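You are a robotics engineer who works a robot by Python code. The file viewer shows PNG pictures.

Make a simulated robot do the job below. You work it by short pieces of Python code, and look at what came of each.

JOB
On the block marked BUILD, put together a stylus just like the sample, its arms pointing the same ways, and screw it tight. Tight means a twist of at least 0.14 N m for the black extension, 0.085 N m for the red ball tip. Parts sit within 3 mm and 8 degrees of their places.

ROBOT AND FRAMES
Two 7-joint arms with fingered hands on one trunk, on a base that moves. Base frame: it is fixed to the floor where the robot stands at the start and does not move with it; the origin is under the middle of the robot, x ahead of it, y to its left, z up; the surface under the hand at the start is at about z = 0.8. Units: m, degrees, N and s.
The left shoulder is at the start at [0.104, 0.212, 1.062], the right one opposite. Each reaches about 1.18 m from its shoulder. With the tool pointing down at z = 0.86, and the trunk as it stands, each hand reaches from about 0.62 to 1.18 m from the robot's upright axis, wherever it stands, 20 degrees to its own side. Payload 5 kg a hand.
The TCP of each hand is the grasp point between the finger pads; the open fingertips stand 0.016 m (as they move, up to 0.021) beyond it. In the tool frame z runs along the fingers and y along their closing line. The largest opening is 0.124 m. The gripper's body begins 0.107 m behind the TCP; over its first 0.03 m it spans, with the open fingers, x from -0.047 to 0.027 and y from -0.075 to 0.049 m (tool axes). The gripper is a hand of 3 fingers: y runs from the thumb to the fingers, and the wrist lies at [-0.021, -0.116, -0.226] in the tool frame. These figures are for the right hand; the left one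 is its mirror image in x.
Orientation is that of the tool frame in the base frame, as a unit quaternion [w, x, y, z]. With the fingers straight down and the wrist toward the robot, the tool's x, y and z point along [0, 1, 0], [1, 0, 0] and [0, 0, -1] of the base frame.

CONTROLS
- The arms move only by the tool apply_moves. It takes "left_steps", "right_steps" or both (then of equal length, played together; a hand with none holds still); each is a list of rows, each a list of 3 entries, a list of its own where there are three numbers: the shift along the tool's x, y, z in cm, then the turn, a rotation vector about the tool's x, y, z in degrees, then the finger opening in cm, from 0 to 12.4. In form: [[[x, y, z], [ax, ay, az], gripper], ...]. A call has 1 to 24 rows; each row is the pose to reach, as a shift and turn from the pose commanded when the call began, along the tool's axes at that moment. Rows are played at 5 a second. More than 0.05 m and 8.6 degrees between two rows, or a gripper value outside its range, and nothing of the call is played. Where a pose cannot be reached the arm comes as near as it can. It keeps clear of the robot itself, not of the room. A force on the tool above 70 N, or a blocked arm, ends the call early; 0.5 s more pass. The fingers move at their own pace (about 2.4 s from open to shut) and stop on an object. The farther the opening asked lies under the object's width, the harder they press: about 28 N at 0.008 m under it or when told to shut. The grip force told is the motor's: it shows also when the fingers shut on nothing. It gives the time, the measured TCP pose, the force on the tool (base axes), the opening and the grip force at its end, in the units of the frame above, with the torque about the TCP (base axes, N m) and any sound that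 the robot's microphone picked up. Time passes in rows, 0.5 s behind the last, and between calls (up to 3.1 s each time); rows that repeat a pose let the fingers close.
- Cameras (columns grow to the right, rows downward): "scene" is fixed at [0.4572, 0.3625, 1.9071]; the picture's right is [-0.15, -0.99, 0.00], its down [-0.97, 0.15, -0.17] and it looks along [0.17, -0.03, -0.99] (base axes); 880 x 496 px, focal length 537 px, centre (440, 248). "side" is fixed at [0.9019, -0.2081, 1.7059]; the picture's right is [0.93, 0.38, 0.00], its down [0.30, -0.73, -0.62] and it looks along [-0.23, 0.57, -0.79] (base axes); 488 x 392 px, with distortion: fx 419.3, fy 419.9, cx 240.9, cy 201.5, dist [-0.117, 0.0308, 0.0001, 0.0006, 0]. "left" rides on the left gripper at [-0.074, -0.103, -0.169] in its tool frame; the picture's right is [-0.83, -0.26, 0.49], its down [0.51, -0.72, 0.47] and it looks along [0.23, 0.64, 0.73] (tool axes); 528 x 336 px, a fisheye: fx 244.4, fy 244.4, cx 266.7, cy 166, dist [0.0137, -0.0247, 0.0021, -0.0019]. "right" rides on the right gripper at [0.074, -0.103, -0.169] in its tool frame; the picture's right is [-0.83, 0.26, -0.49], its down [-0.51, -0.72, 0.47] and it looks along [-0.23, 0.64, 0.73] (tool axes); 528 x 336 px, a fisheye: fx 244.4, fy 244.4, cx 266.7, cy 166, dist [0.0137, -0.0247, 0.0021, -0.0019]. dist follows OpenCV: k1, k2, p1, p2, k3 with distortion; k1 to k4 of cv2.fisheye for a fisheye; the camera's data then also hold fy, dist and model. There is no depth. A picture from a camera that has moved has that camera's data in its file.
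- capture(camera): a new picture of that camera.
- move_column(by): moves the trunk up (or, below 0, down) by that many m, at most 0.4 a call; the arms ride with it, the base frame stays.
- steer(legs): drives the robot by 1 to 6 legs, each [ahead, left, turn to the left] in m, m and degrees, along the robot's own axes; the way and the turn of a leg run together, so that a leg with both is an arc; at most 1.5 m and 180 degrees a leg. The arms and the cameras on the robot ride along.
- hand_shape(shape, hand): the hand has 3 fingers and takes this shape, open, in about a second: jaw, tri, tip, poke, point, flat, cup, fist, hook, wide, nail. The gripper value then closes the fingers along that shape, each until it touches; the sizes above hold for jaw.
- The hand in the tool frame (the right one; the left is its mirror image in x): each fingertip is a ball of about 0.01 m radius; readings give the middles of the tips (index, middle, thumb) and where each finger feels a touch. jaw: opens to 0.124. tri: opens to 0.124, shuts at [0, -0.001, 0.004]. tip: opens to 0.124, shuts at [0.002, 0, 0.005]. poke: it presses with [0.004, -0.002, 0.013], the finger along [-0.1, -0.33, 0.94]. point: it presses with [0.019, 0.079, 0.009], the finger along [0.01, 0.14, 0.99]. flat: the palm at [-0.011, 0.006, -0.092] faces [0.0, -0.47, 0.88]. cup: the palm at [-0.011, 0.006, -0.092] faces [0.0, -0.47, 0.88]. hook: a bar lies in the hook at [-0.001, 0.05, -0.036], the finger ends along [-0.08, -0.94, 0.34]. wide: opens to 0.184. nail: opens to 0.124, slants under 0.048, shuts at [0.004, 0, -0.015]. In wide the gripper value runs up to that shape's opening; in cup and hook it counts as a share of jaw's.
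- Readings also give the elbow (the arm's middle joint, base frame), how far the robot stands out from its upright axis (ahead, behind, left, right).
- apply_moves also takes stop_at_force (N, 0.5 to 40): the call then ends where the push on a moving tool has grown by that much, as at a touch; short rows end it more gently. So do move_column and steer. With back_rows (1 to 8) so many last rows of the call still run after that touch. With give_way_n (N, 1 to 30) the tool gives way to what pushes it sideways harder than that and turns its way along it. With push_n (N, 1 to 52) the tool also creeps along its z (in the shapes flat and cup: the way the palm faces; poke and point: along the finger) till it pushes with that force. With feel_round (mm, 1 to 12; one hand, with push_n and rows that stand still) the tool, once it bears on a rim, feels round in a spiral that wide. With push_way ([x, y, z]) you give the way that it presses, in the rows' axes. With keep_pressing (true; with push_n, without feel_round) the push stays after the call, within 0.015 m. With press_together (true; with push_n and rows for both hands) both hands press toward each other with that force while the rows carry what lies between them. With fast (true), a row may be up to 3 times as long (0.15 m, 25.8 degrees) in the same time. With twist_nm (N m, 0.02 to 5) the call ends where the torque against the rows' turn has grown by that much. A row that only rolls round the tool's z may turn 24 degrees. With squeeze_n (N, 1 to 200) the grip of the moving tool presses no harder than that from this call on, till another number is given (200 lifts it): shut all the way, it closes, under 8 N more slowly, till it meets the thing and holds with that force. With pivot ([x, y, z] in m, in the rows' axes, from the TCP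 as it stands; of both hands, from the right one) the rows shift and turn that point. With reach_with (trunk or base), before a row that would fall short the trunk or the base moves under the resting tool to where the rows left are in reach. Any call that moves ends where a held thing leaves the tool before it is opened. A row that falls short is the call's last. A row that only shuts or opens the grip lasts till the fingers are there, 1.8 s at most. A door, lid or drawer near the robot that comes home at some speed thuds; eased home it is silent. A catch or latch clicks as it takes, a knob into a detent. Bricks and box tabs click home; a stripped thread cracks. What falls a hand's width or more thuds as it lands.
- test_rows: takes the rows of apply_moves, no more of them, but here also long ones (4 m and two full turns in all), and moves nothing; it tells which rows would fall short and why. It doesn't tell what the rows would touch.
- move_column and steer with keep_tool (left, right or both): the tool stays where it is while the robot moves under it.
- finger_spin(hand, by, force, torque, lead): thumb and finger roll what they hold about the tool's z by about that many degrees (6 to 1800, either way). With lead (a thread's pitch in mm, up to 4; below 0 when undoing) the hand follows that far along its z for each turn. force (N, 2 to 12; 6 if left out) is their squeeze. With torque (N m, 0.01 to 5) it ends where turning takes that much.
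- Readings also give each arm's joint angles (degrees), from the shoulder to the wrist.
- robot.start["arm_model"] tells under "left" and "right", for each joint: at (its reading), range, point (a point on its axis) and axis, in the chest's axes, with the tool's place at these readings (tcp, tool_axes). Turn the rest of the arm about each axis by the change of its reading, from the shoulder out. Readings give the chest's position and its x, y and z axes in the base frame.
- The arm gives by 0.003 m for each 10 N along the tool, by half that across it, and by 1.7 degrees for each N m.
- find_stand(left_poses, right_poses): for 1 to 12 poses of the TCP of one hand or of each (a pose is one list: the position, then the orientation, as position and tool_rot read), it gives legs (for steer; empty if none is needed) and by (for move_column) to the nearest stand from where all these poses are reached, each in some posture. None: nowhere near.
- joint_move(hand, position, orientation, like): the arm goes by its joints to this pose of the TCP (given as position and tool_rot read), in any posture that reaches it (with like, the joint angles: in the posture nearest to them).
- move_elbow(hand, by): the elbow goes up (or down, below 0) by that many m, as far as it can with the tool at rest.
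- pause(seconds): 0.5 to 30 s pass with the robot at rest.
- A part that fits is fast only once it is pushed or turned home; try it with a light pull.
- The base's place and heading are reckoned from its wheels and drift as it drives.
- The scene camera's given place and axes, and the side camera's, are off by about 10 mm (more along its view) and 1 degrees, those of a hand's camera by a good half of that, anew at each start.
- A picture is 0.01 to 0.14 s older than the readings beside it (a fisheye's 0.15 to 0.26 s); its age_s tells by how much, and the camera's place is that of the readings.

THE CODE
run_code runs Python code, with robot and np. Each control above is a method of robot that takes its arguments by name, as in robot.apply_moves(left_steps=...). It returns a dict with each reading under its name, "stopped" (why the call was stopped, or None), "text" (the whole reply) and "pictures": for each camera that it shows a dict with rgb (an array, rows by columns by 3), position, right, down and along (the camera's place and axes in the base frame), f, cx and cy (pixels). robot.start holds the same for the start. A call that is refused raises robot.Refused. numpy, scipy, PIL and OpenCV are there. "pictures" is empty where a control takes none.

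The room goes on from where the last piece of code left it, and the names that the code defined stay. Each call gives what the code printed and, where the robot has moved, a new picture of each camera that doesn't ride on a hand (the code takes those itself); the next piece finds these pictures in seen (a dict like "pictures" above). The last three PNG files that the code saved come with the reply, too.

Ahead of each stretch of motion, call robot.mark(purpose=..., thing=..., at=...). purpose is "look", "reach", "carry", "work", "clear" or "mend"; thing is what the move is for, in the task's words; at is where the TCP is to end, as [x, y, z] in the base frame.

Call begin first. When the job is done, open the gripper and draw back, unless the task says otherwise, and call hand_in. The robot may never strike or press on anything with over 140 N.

Request:
begin()

```text
The code runs in /workdir/runs/start0.
clock: 0.0
left_position: [0.5567, 0.6494, 1.0777]
left_tool_rot: [0.0, 0.707, 0.707, 0.001]
left_ft_force: [-0.6, -0.3, -0.2]
left_moment: [-0.01, 0.05, -0.01]
left_gripper_width: 0.1233
left_finger_force: 0.0
left_shape: jaw
left_fingertips: [[-0.0089, 0.0718, 0.0041], [0.0152, 0.0712, 0.0051], [-0.0003, -0.0718, 0.0018]]
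left_joint angles: [38.2, 77.9, 43.9, 104.8, 82.3, -99.3, 6.4]
left_elbow: [0.1317, 0.6833, 0.9851]
right_position: [0.6775, 0.1045, 1.0955]
right_tool_rot: [0.0, 0.707, 0.707, 0.0]
right_ft_force: [-0.1, -0.3, 0.2]
right_moment: [-0.01, 0.01, 0.02]
right_gripper_width: 0.1238
right_finger_force: 0.0
right_shape: jaw
right_fingertips: [[0.0094, 0.0717, 0.0037], [-0.0164, 0.0723, 0.0051], [-0.0007, -0.0724, 0.0026]]
right_joint angles: [131.4, 15.3, -61.0, 107.4, 62.6, -115.2, 77.7]
right_elbow: [0.5697, -0.3097, 1.1107]
trunk travel left (down, up): [-0.25, 0.313]
robot x, y, heading: [-0.0006, 0.0001, 0.5]
stands out: [0.774, 0.3, 0.774, 0.389]
chest position: [0.0881, 0.0005, 1.0728]
chest axes: [[0.7945, 0.0, -0.6072], [0.0, 1.0, 0.0], [0.6072, 0.0, 0.7945]]
at 0 s; pictures: scene, side
```

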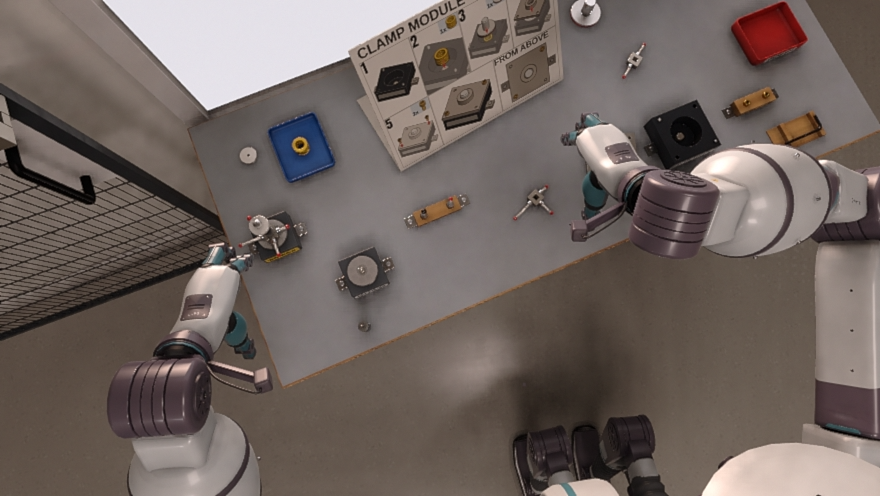

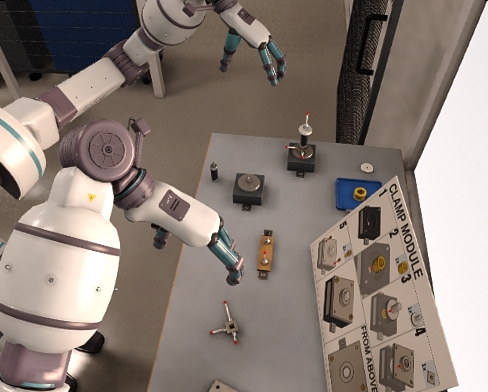

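```python
import numpy as np, cv2, os, json
from PIL import Image
print(robot.start.keys())
for k,v in robot.start.items():
    if k not in('pictures','text'): print(k, v)
P=robot.start['pictures']
for c in P:
    print(c,{k:v for k,v in P[c].items() if k!='rgb'})
def save(rgb,name,box=None,s=1):
    im=Image.fromarray(np.asarray(rgb).astype(np.uint8))
    if box: im=im.crop(box)
    if s!=1: im=im.resize((int(im.width*s),int(im.height*s)),Image.LANCZOS)
    im.save(name)
save(P['scene']['rgb'],'a.png',(220,120,580,360),4)
save(P['side']['rgb'],'b.png',(180,90,400,370),4)
L=robot.capture(camera='left'); print(L.keys())
save(L['pictures']['left']['rgb'],'c.png',None,2.5)
```

```text
dict_keys(['stopped', 'text', 'clock', 'left_position', 'left_tool_rot', 'left_ft_force', 'left_moment', 'left_gripper_width', 'left_finger_force', 'left_shape', 'left_fingertips', 'left_joint angles', 'left_elbow', 'right_position', 'right_tool_rot', 'right_ft_force', 'right_moment', 'right_gripper_width', 'right_finger_force', 'right_shape', 'right_fingertips', 'right_joint angles', 'right_elbow', 'trunk travel left (down, up)', 'robot x, y, heading', 'stands out', 'chest position', 'chest axes', 'pictures', 'arm_model'])
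stopped None
clock 0.0
left_position [0.5567, 0.6494, 1.0777]
left_tool_rot [0.0, 0.707, 0.707, 0.001]
left_ft_force [-0.6, -0.3, -0.2]
left_moment [-0.01, 0.05, -0.01]
left_gripper_width 0.1233
left_finger_force 0.0
left_shape jaw
left_fingertips [[-0.0089, 0.0718, 0.0041], [0.0152, 0.0712, 0.0051], [-0.0003, -0.0718, 0.0018]]
left_joint angles [38.2, 77.9, 43.9, 104.8, 82.3, -99.3, 6.4]
left_elbow [0.1317, 0.6833, 0.9851]
right_position [0.6775, 0.1045, 1.0955]
right_tool_rot [0.0, 0.707, 0.707, 0.0]
right_ft_force [-0.1, -0.3, 0.2]
right_moment [-0.01, 0.01, 0.02]
right_gripper_width 0.1238
right_finger_force 0.0
right_shape jaw
right_fingertips [[0.0094, 0.0717, 0.0037], [-0.0164, 0.0723, 0.0051], [-0.0007, -0.0724, 0.0026]]
right_joint angles [131.4, 15.3, -61.0, 107.4, 62.6, -115.2, 77.7]
right_elbow [0.5697, -0.3097, 1.1107]
trunk travel left (down, up) [-0.25, 0.313]
robot x, y, heading [-0.0006, 0.0001, 0.5]
stands out [0.774, 0.3, 0.774, 0.389]
chest position [0.0881, 0.0005, 1.0728]
chest axes [[0.7945, 0.0, -0.6072], [0.0, 1.0, 0.0], [0.6072, 0.0, 0.7945]]
arm_model {'left': {'at': [38.23, 77.9, 43.94, 104.84, 82.31, -99.33, 6.39], 'range': [[-66.0, 170.0], [-23.0, 147.0], [-147.0, 147.0], [2.0, 144.0], [-164.0, 164.0], [-115.0, 115.0], [-172.0, 172.0]], 'point': [[0.02, 0.128, 0.0], [0.02, 0.2117, 0.0], [0.0386, 0.3521, -0.0236], [0.0873, 0.6847, -0.0436], [0.1083, 0.7045, 0.0993], [0.1407, 0.6715, 0.396], [0.1937, 0.6715, 0.3812]], 'axis': [[0.0, -1.0, 0.0], [0.7856, 0.0, 0.6188], [-0.1297, -0.9778, 0.1647], [0.9808, -0.1509, -0.1237], [-0.1077, 0.1099, -0.9881], [-0.03, -0.9938, -0.1072], [-0.9631, 0.0, 0.2691]], 'slides': [False, False, False, False, False, False, False], 'tcp': [0.3696, 0.6501, 0.2871], 'tool_axes': [[0.0, 1.0, 0.0], [0.7945, 0.0, 0.6072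], [0.6072, 0.0, -0.7945]]}, 'right': {'at': [131.41, 15.27, -61.04, 107.41, 62.58, -115.17, 77.67], 'range': [[-66.0, 170.0], [-23.0, 147.0], [-147.0, 147.0], [2.0, 144.0], [-164.0, 164.0], [-115.0, 115.0], [-172.0, 172.0]], 'point': [[0.02, -0.1279, 0.0], [0.02, -0.2117, 0.0], [0.1238, -0.2495, 0.0916], [0.3608, -0.3074, 0.3238], [0.3335, -0.1824, 0.3937], [0.2263, 0.0831, 0.4841], [0.2792, 0.0831, 0.4693]], 'axis': [[0.0, -1.0, 0.0], [0.6615, 0.0, -0.75], [0.7235, -0.2633, 0.6381], [-0.6744, -0.4671, 0.5719], [-0.3573, 0.8842, 0.3009], [0.2631, -0.2139, 0.9408], [0.9631, -0.0001, -0.2693]], 'slides': [False, False, False, False, False, False, False], 'tcp': [0.4552, 0.1045, 0.3752], 'tool_axes': [[0.0002, 1.0, 0.0002], [0.7947, -0.0003, 0.607], [0.607, 0.0001, -0.7947]]}}
scene {'position': array([0.4572, 0.3625, 1.9071]), 'right': array([-0.1537, -0.9881,  0.    ]), 'down': array([-0.9736,  0.1514, -0.1705]), 'along': array([ 0.1685, -0.0262, -0.9854]), 'f': 537.4, 'cx': 440.0, 'cy': 248.0, 'age_s': 0.053}
right {'position': array([0.5755, 0.1763, 1.2653]), 'right': array([ 0.261 , -0.8306,  0.4919]), 'down': array([-0.7216, -0.5063, -0.4721]), 'along': array([ 0.6411, -0.2318, -0.7316]), 'f': 244.4, 'cx': 266.7, 'cy': 166.0, 'fy': 244.4, 'dist': array([ 0.0137, -0.0247,  0.0021, -0.0019]), 'model': 'fisheye', 'age_s': 0.254}
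left {'position': array([0.4534, 0.5769, 1.2464]), 'right': array([-0.2621, -0.8311, -0.4905]), 'down': array([-0.7216,  0.5062, -0.4722]), 'along': array([ 0.6407,  0.2302, -0.7324]), 'f': 244.4, 'cx': 266.7, 'cy': 166.0, 'fy': 244.4, 'dist': array([ 0.0137, -0.0247,  0.0021, -0.0019]), 'model': 'fisheye', 'age_s': 0.198}
side {'position': array([ 0.9019, -0.2081,  1.7059]), 'right': array([0.9269, 0.3753, 0.    ]), 'down': array([ 0.2951, -0.7289, -0.6177]), 'along': array([-0.2318,  0.5726, -0.7864]), 'f': 419.3, 'cx': 240.9, 'cy': 201.5, 'fy': 419.9, 'dist': array([-1.17e-01,  3.08e-02,  1.00e-04,  6.00e-04,  0.00e+00]), 'model': 'radial', 'age_s': 0.027}
dict_keys(['stopped', 'text', 'taken', 'pictures'])
at 0 s; pictures: a.png, b.png, c.png
```

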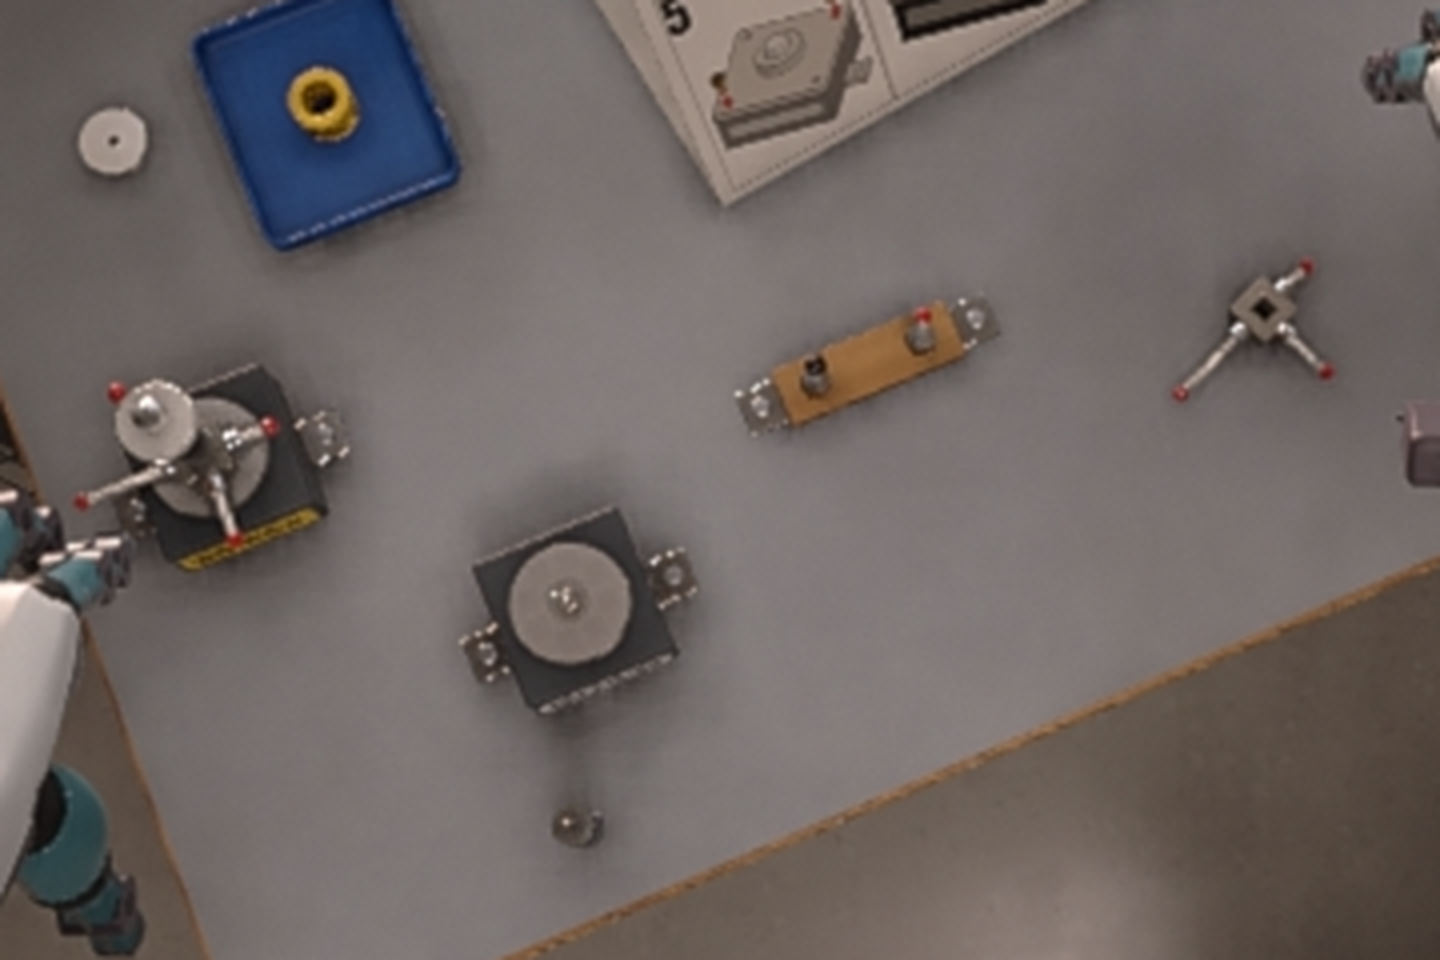

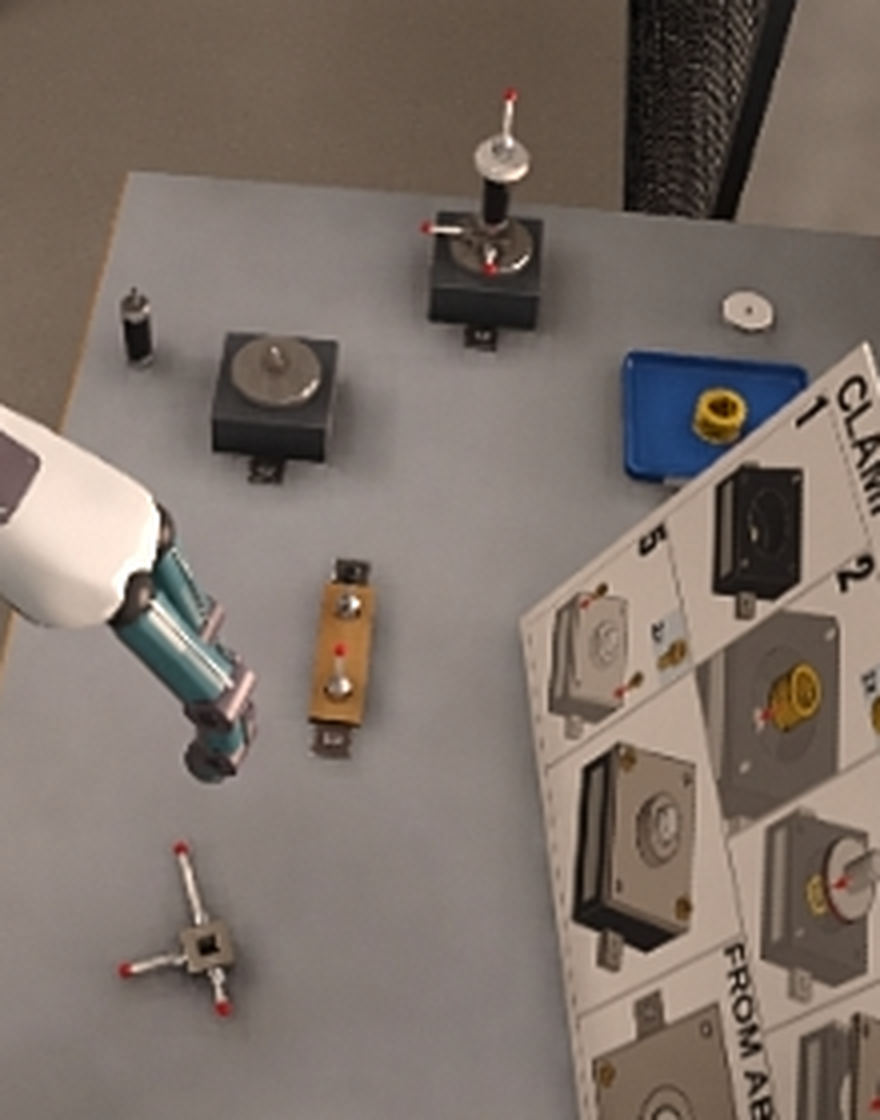

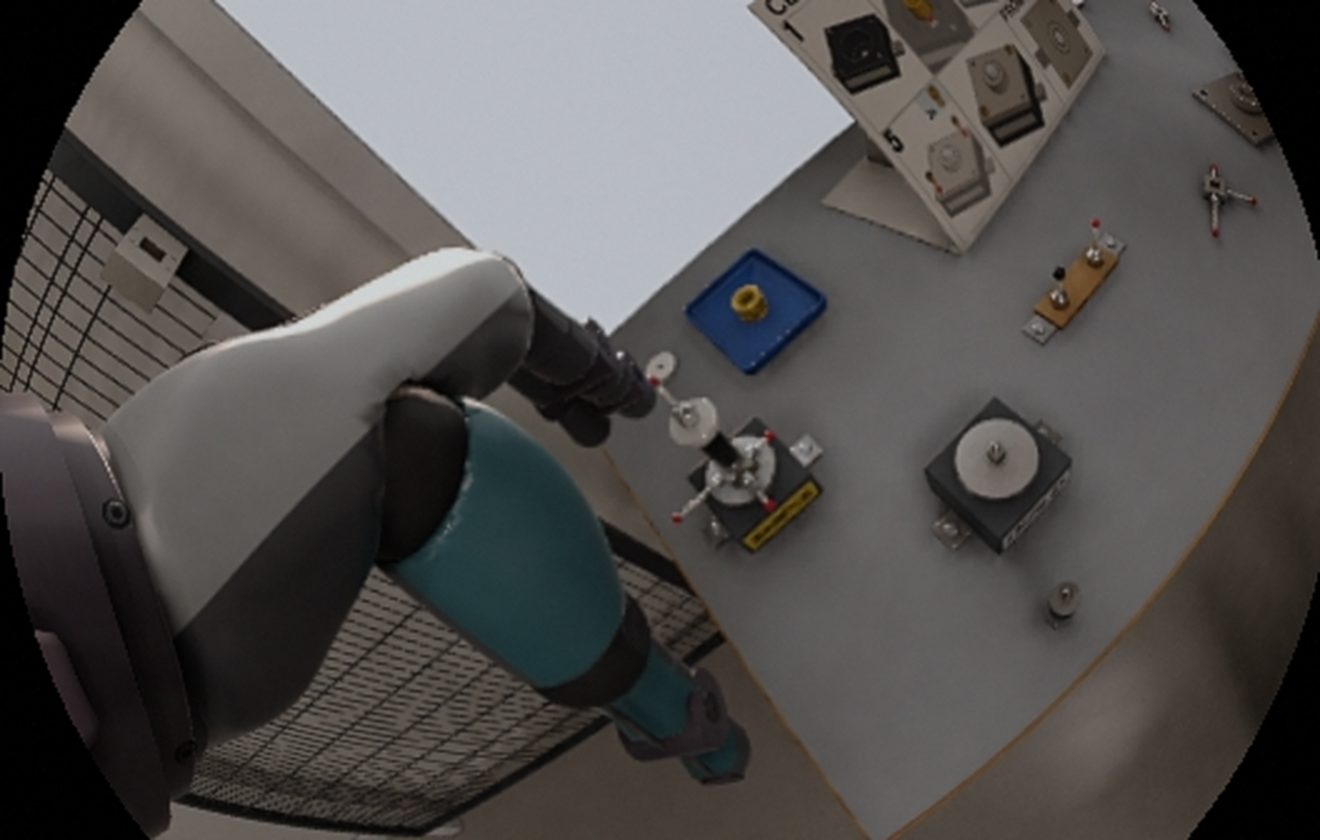

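```python
Rr=robot.capture(camera='right')
save(Rr['pictures']['right']['rgb'],'a.png',None,2.5)
save(P['scene']['rgb'],'b.png',(540,0,880,200),4)
save(L['pictures']['left']['rgb'],'c.png',(240,60,520,270),5)
```

```text
at 0 s; pictures: a.png, b.png, c.png
```

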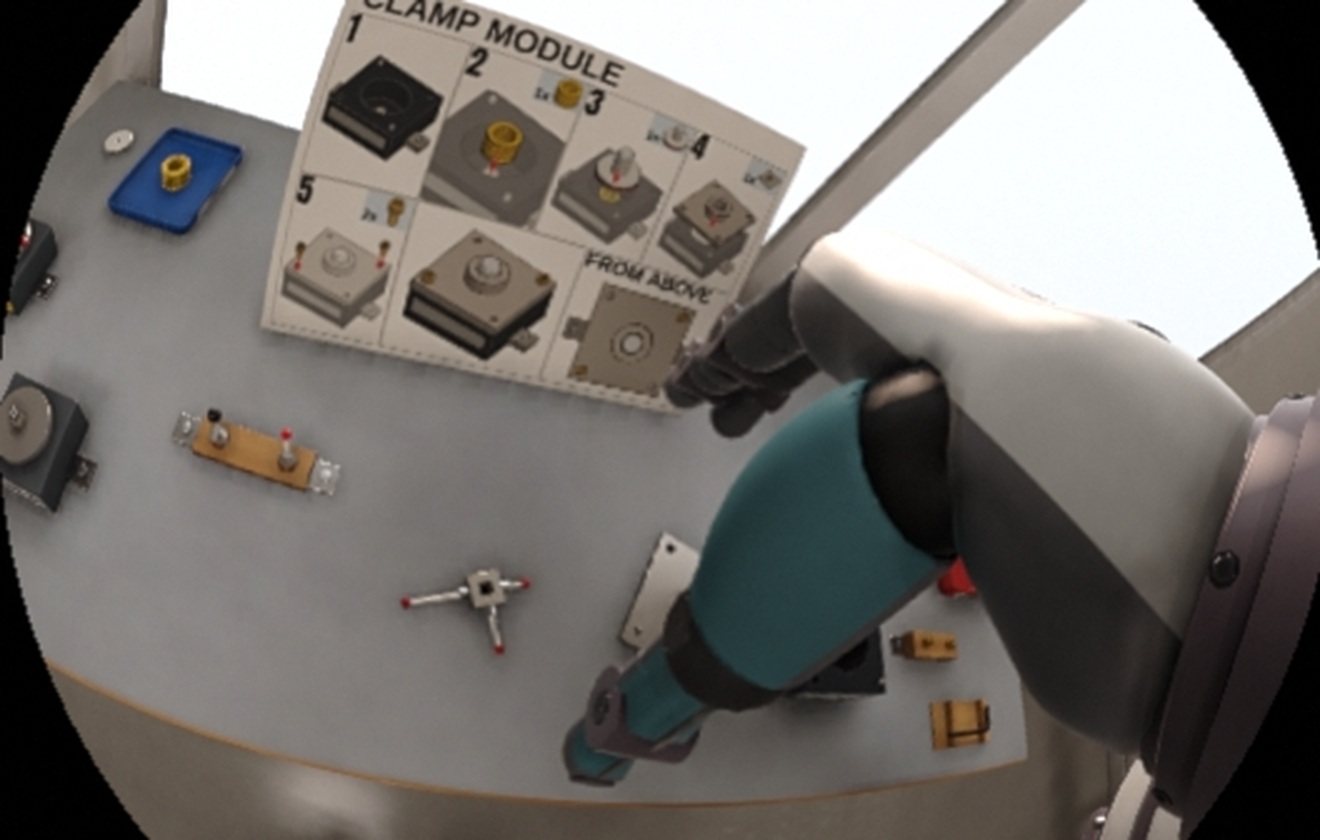

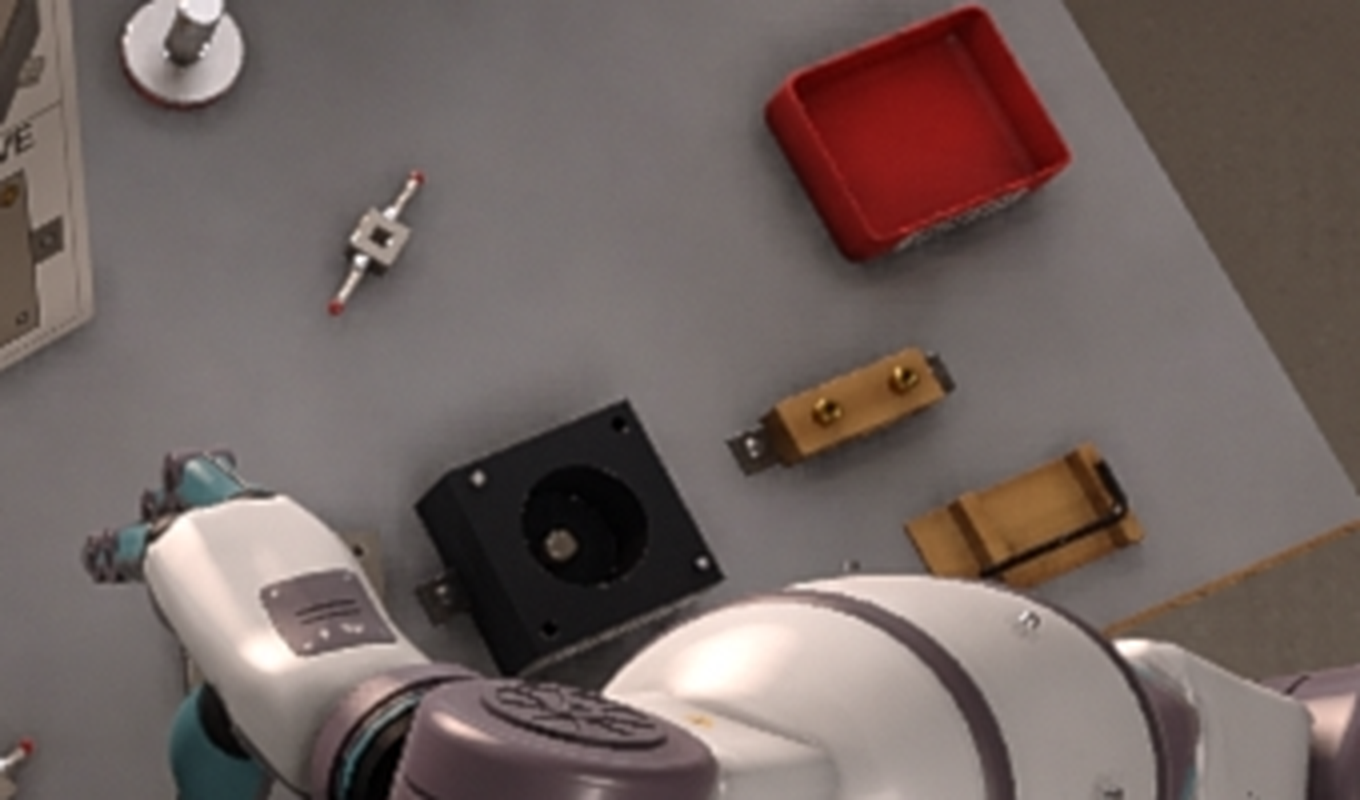

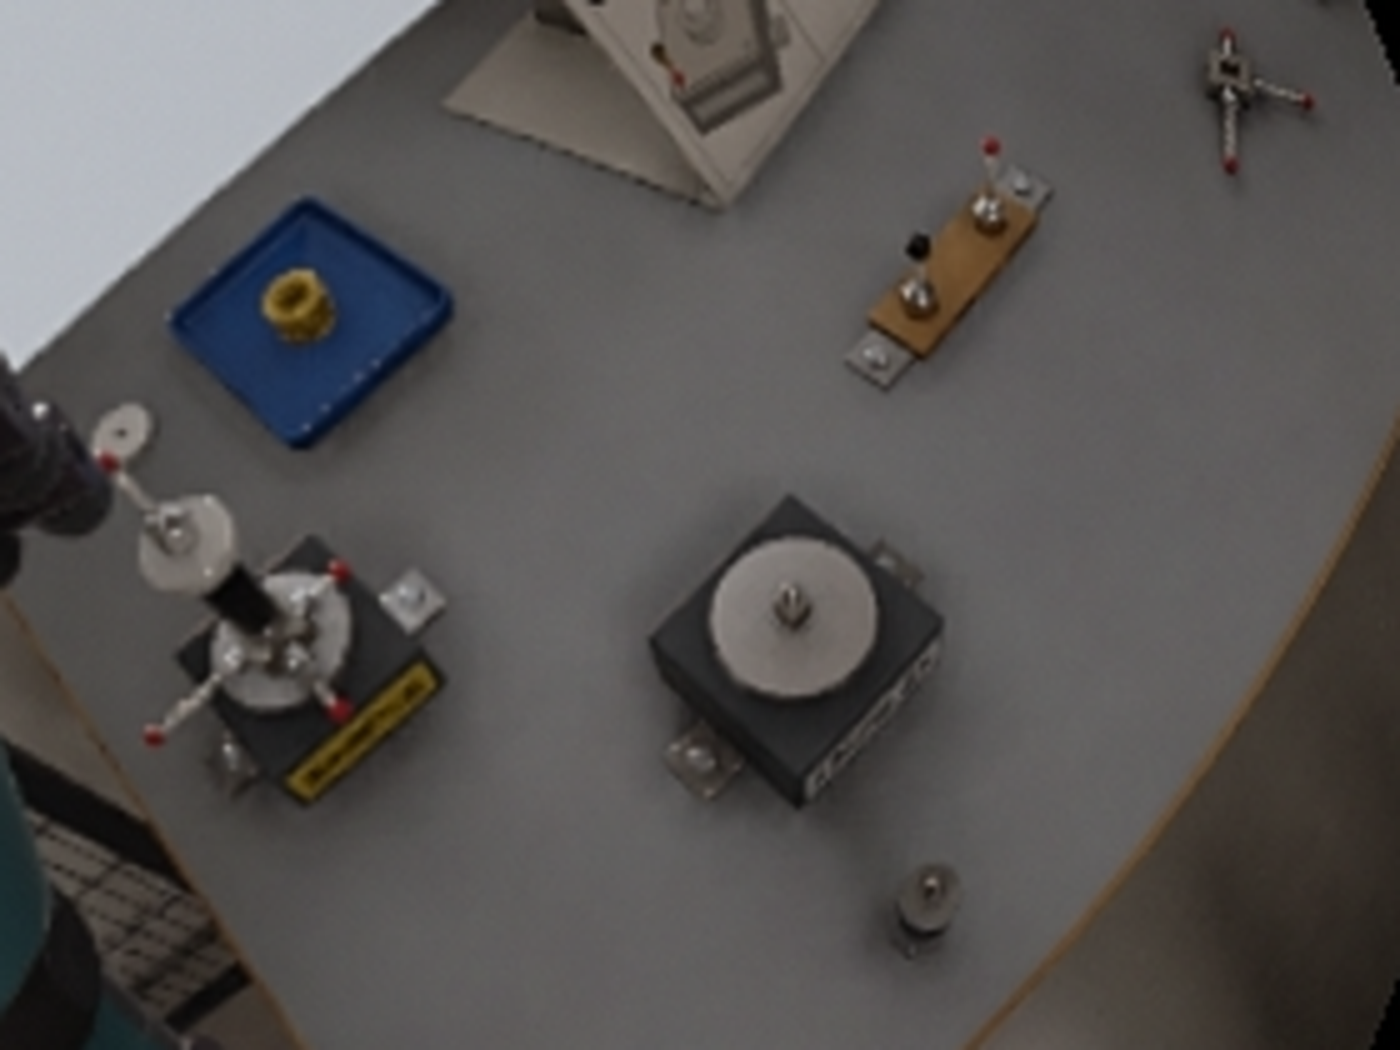

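```python
from scipy.spatial.transform import Rotation as Rot
from scipy.optimize import least_squares
np.set_printoptions(precision=4,suppress=True,linewidth=160)
def camR(c): 
    M=np.array([c['right'],c['down'],c['along']],float).T
    u,s,vt=np.linalg.svd(M); return u@vt
def proj_c(c,Pc):
    Pc=np.atleast_2d(Pc); fx=c['f']; fy=c.get('fy',fx); m=c.get('model')
    if m=='fisheye':
        r=np.hypot(Pc[:,0],Pc[:,1]); th=np.arctan2(r,Pc[:,2]); k=c['dist']
        td=th*(1+k[0]*th**2+k[1]*th**4+k[2]*th**6+k[3]*th**8)
        x=Pc[:,0]/np.maximum(r,1e-12)*td; y=Pc[:,1]/np.maximum(r,1e-12)*td
    else:
        x=Pc[:,0]/Pc[:,2]; y=Pc[:,1]/Pc[:,2]
        if m=='radial':
            k1,k2,p1,p2,k3=c['dist']; r2=x*x+y*y; d=1+k1*r2+k2*r2**2+k3*r2**3
            x,y=x*d+2*p1*x*y+p2*(r2+2*x*x), y*d+p1*(r2+2*y*y)+2*p2*x*y
    return np.stack([fx*x+c['cx'],fy*y+c['cy']],1)
def proj(c,X):
    return proj_c(c,(np.atleast_2d(X)-c['position'])@camR(c))
def ray(c,uv):
    fx=c['f']; fy=c.get('fy',fx); m=c.get('model')
    K=np.array([[fx,0,c['cx']],[0,fy,c['cy']],[0,0,1.]])
    p=np.array(uv,float).reshape(-1,1,2)
    if m=='fisheye':
        x=(p[0,0,0]-c['cx'])/fx; y=(p[0,0,1]-c['cy'])/fy; td=np.hypot(x,y); th=td; k=c['dist']
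        for _ in range(30): th=td/(1+k[0]*th**2+k[1]*th**4+k[2]*th**6+k[3]*th**8)
        d=np.array([np.sin(th)*x/max(td,1e-12),np.sin(th)*y/max(td,1e-12),np.cos(th)])
    else:
        q=cv2.undistortPoints(p,K,np.array(c['dist']) if m=='radial' else None)[0,0]; d=np.array([q[0],q[1],1.])
    d=camR(c)@d; return d/np.linalg.norm(d)
def onz(c,uv,z):
    d=ray(c,uv); return c['position']+d*(z-c['position'][2])/d[2]
def tri(obs):
    A=np.zeros((3,3)); b=np.zeros(3)
    for c,uv in obs:
        d=ray(c,uv); M=np.eye(3)-np.outer(d,d); A+=M; b+=M@c['position']
    X=np.linalg.solve(A,b); return X,[ (proj(c,X)[0]-uv).round(1).tolist() for c,uv in obs]
def avgcap(cam,n=6):
    ps=[robot.capture(camera=cam)['pictures'][cam] for i in range(n)]
    c=dict(ps[-1]); st=np.array([p['rgb'] for p in ps],float); c['rgb']=st.mean(0); c['sd']=st.std(0).mean()
    return c
S0={c:avgcap(c,6) for c in ('scene','side','left','right')}
print({c:S0[c]['sd'] for c in S0})
def crop(c,box,s,gain=1.0,grid=True,pts=None):
    a=np.clip(np.asarray(c['rgb'],float)*gain,0,255).astype(np.uint8)
    x0,y0,x1,y1=[int(v) for v in box]
    M=np.array([[s,0,(-x0+0.5)*s-0.5],[0,s,(-y0+0.5)*s-0.5]],float)
    im=cv2.warpAffine(a,M,(int((x1-x0)*s),int((y1-y0)*s)),flags=cv2.INTER_CUBIC)
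    if grid:
        st=10 if (x1-x0)<200 else 20
        for x in range((x0//st+1)*st,x1,st):
            X=int((x-x0+0.5)*s); cv2.line(im,(X,0),(X,8),(0,255,0),1); cv2.putText(im,str(x),(X-12,20),0,0.4,(0,255,0),1)
        for y in range((y0//st+1)*st,y1,st):
            Y=int((y-y0+0.5)*s); cv2.line(im,(0,Y),(8,Y),(0,255,0),1); cv2.putText(im,str(y),(10,Y+4),0,0.4,(0,255,0),1)
    if pts is not None:
        for p in pts:
            cv2.circle(im,(int(round(((p[0]-x0+0.5)*s-0.5)*16)),int(round(((p[1]-y0+0.5)*s-0.5)*16))),24,(0,255,255),-1,cv2.LINE_AA,4)
    return im
def tile(ims,name):
    h=max(i.shape[0] for i in ims)
    Image.fromarray(np.hstack([np.pad(i,((0,h-i.shape[0]),(0,4),(0,0))) for i in ims])).save(name)
tile([crop(S0['side'],(275,105,330,185),12,1.3),crop(S0['side'],(200,150,275,215),12,1.3)],'a.png')
tile([crop(S0['left'],(260,140,335,225),10,1.8),crop(S0['left'],(365,155,440,255),10,1.8)],'b.png')
tile([crop(S0['scene'],(235,205,310,270),10,1.4),crop(S0['scene'],(330,240,400,340),10,1.4)],'c.png')
```

```text
{'scene': np.float64(0.6691498149086168), 'side': np.float64(0.7259733460496549), 'left': np.float64(4.757460382286469), 'right': np.float64(3.682042704792371)}
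at 0 s; pictures: a.png, b.png, c.png
```

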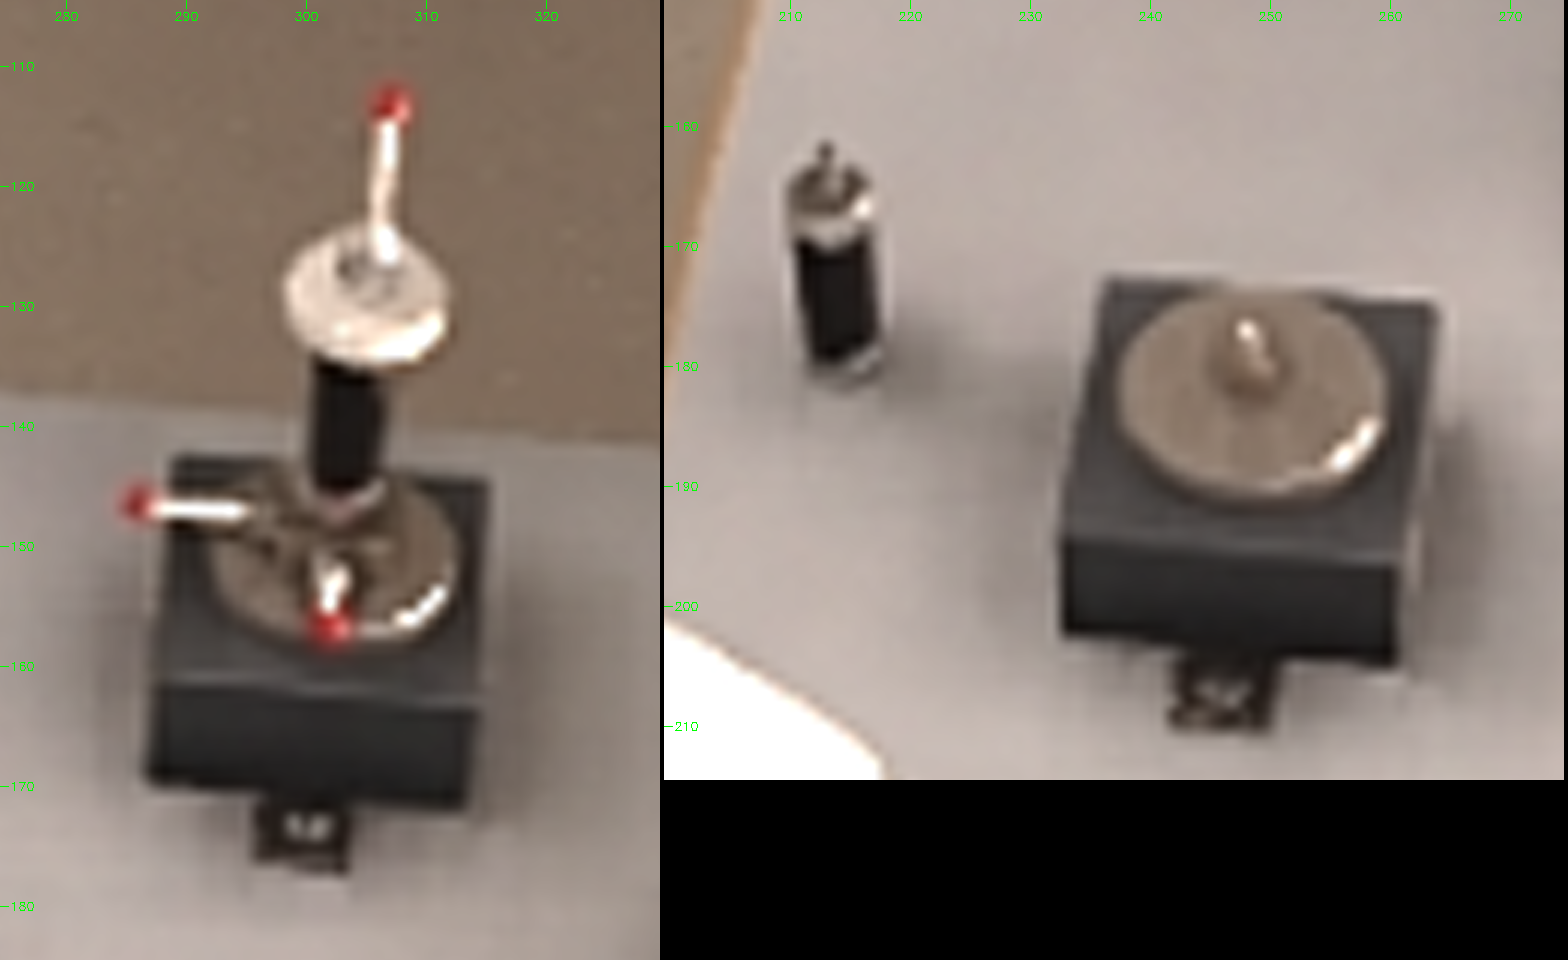

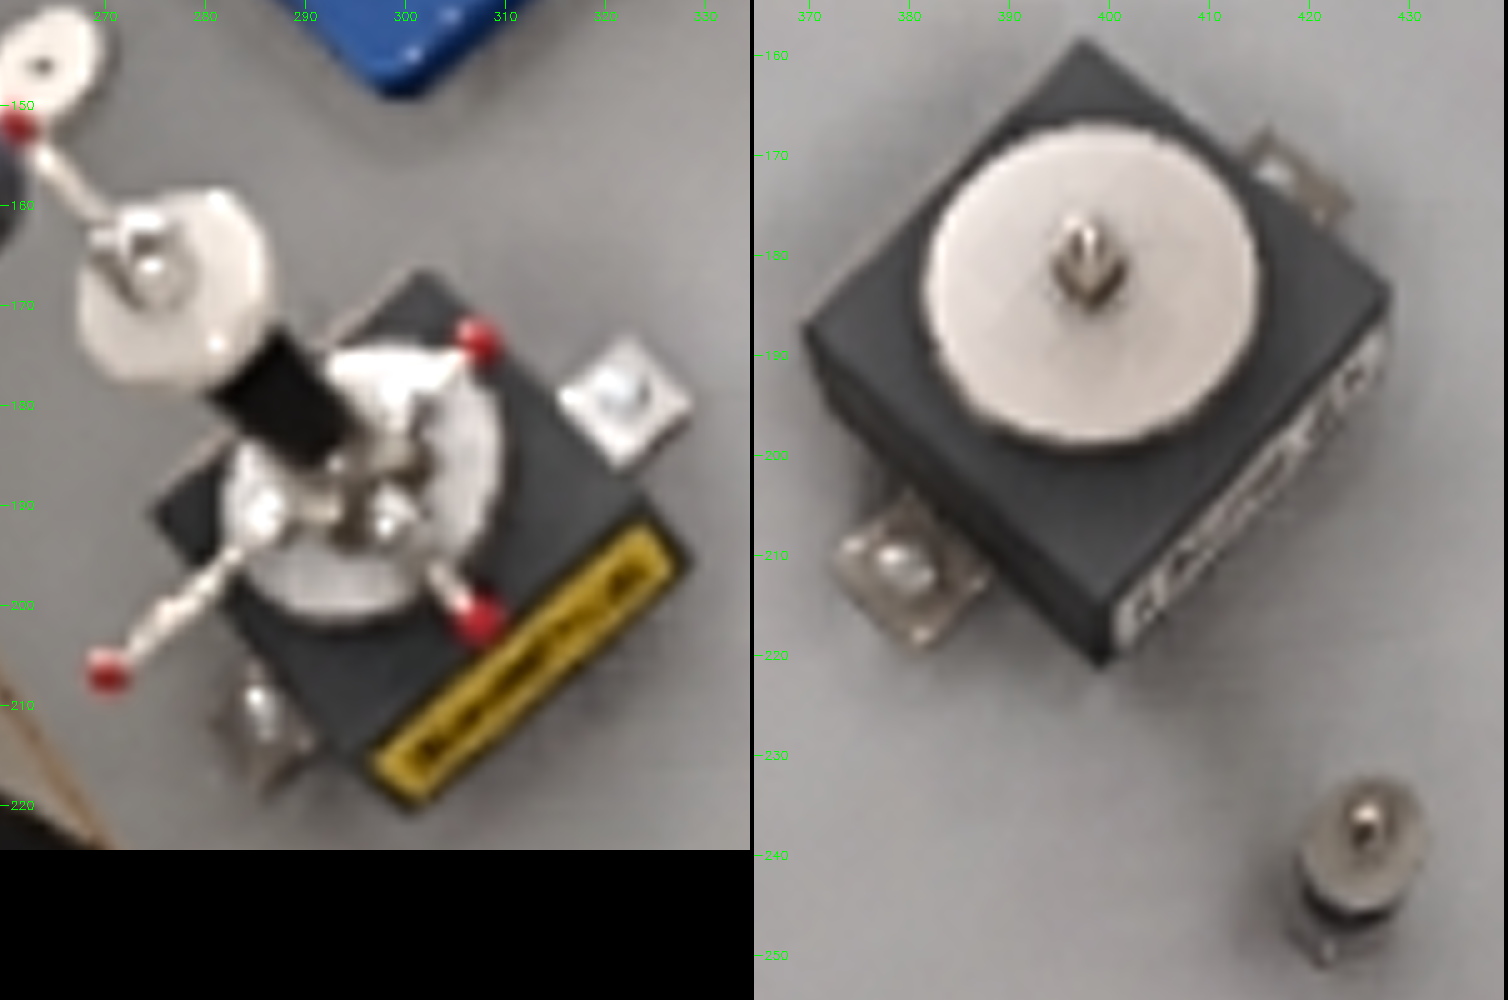

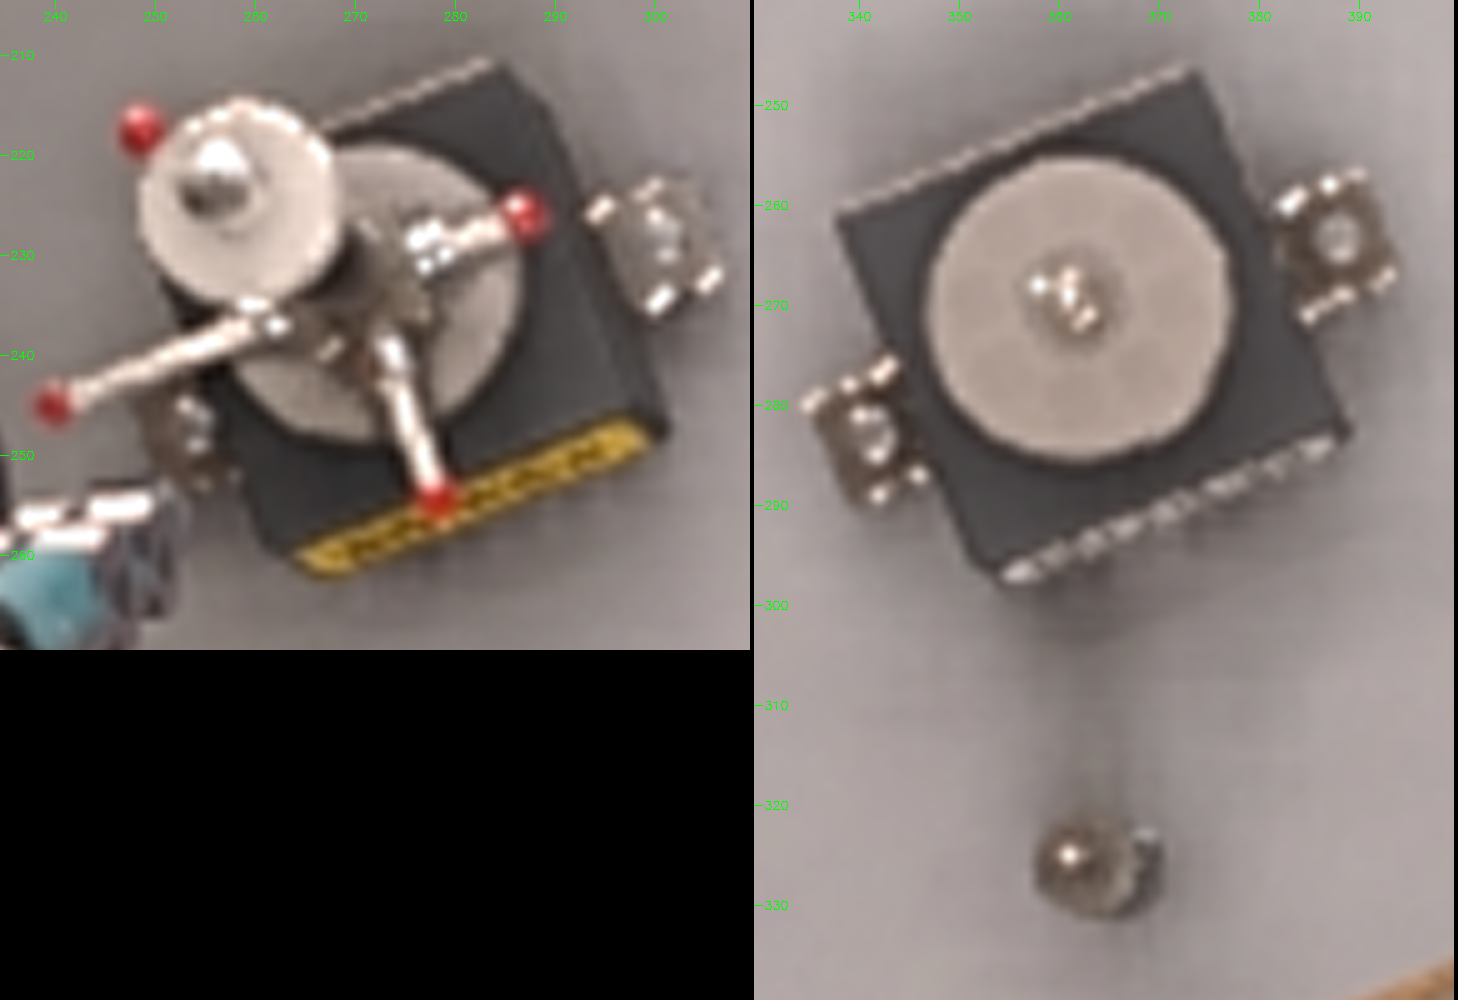

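```python
S0={c:avgcap(c,16 if c in('left','right') else 6) for c in ('scene','side','left','right')}
tile([crop(S0['scene'],(505,178,560,228),10,1.4),crop(S0['side'],(203,295,250,350),10,1.3),crop(S0['right'],(155,220,220,268),8,1.4)],'a.png')
tile([crop(S0['scene'],(400,188,475,232),8,1.4),crop(S0['side'],(250,225,280,285),12,1.3),crop(S0['right'],(65,158,140,202),8,1.4)],'b.png')
tile([crop(S0['left'],(405,82,455,142),12,1.8),crop(S0['left'],(470,60,510,100),10,1.8),crop(S0['scene'],(234,141,264,171),10,1.4),crop(S0['side'],(354,155,382,180),10,1.2)],'c.png')
```

```text
at 0 s; pictures: a.png, b.png, c.png
```

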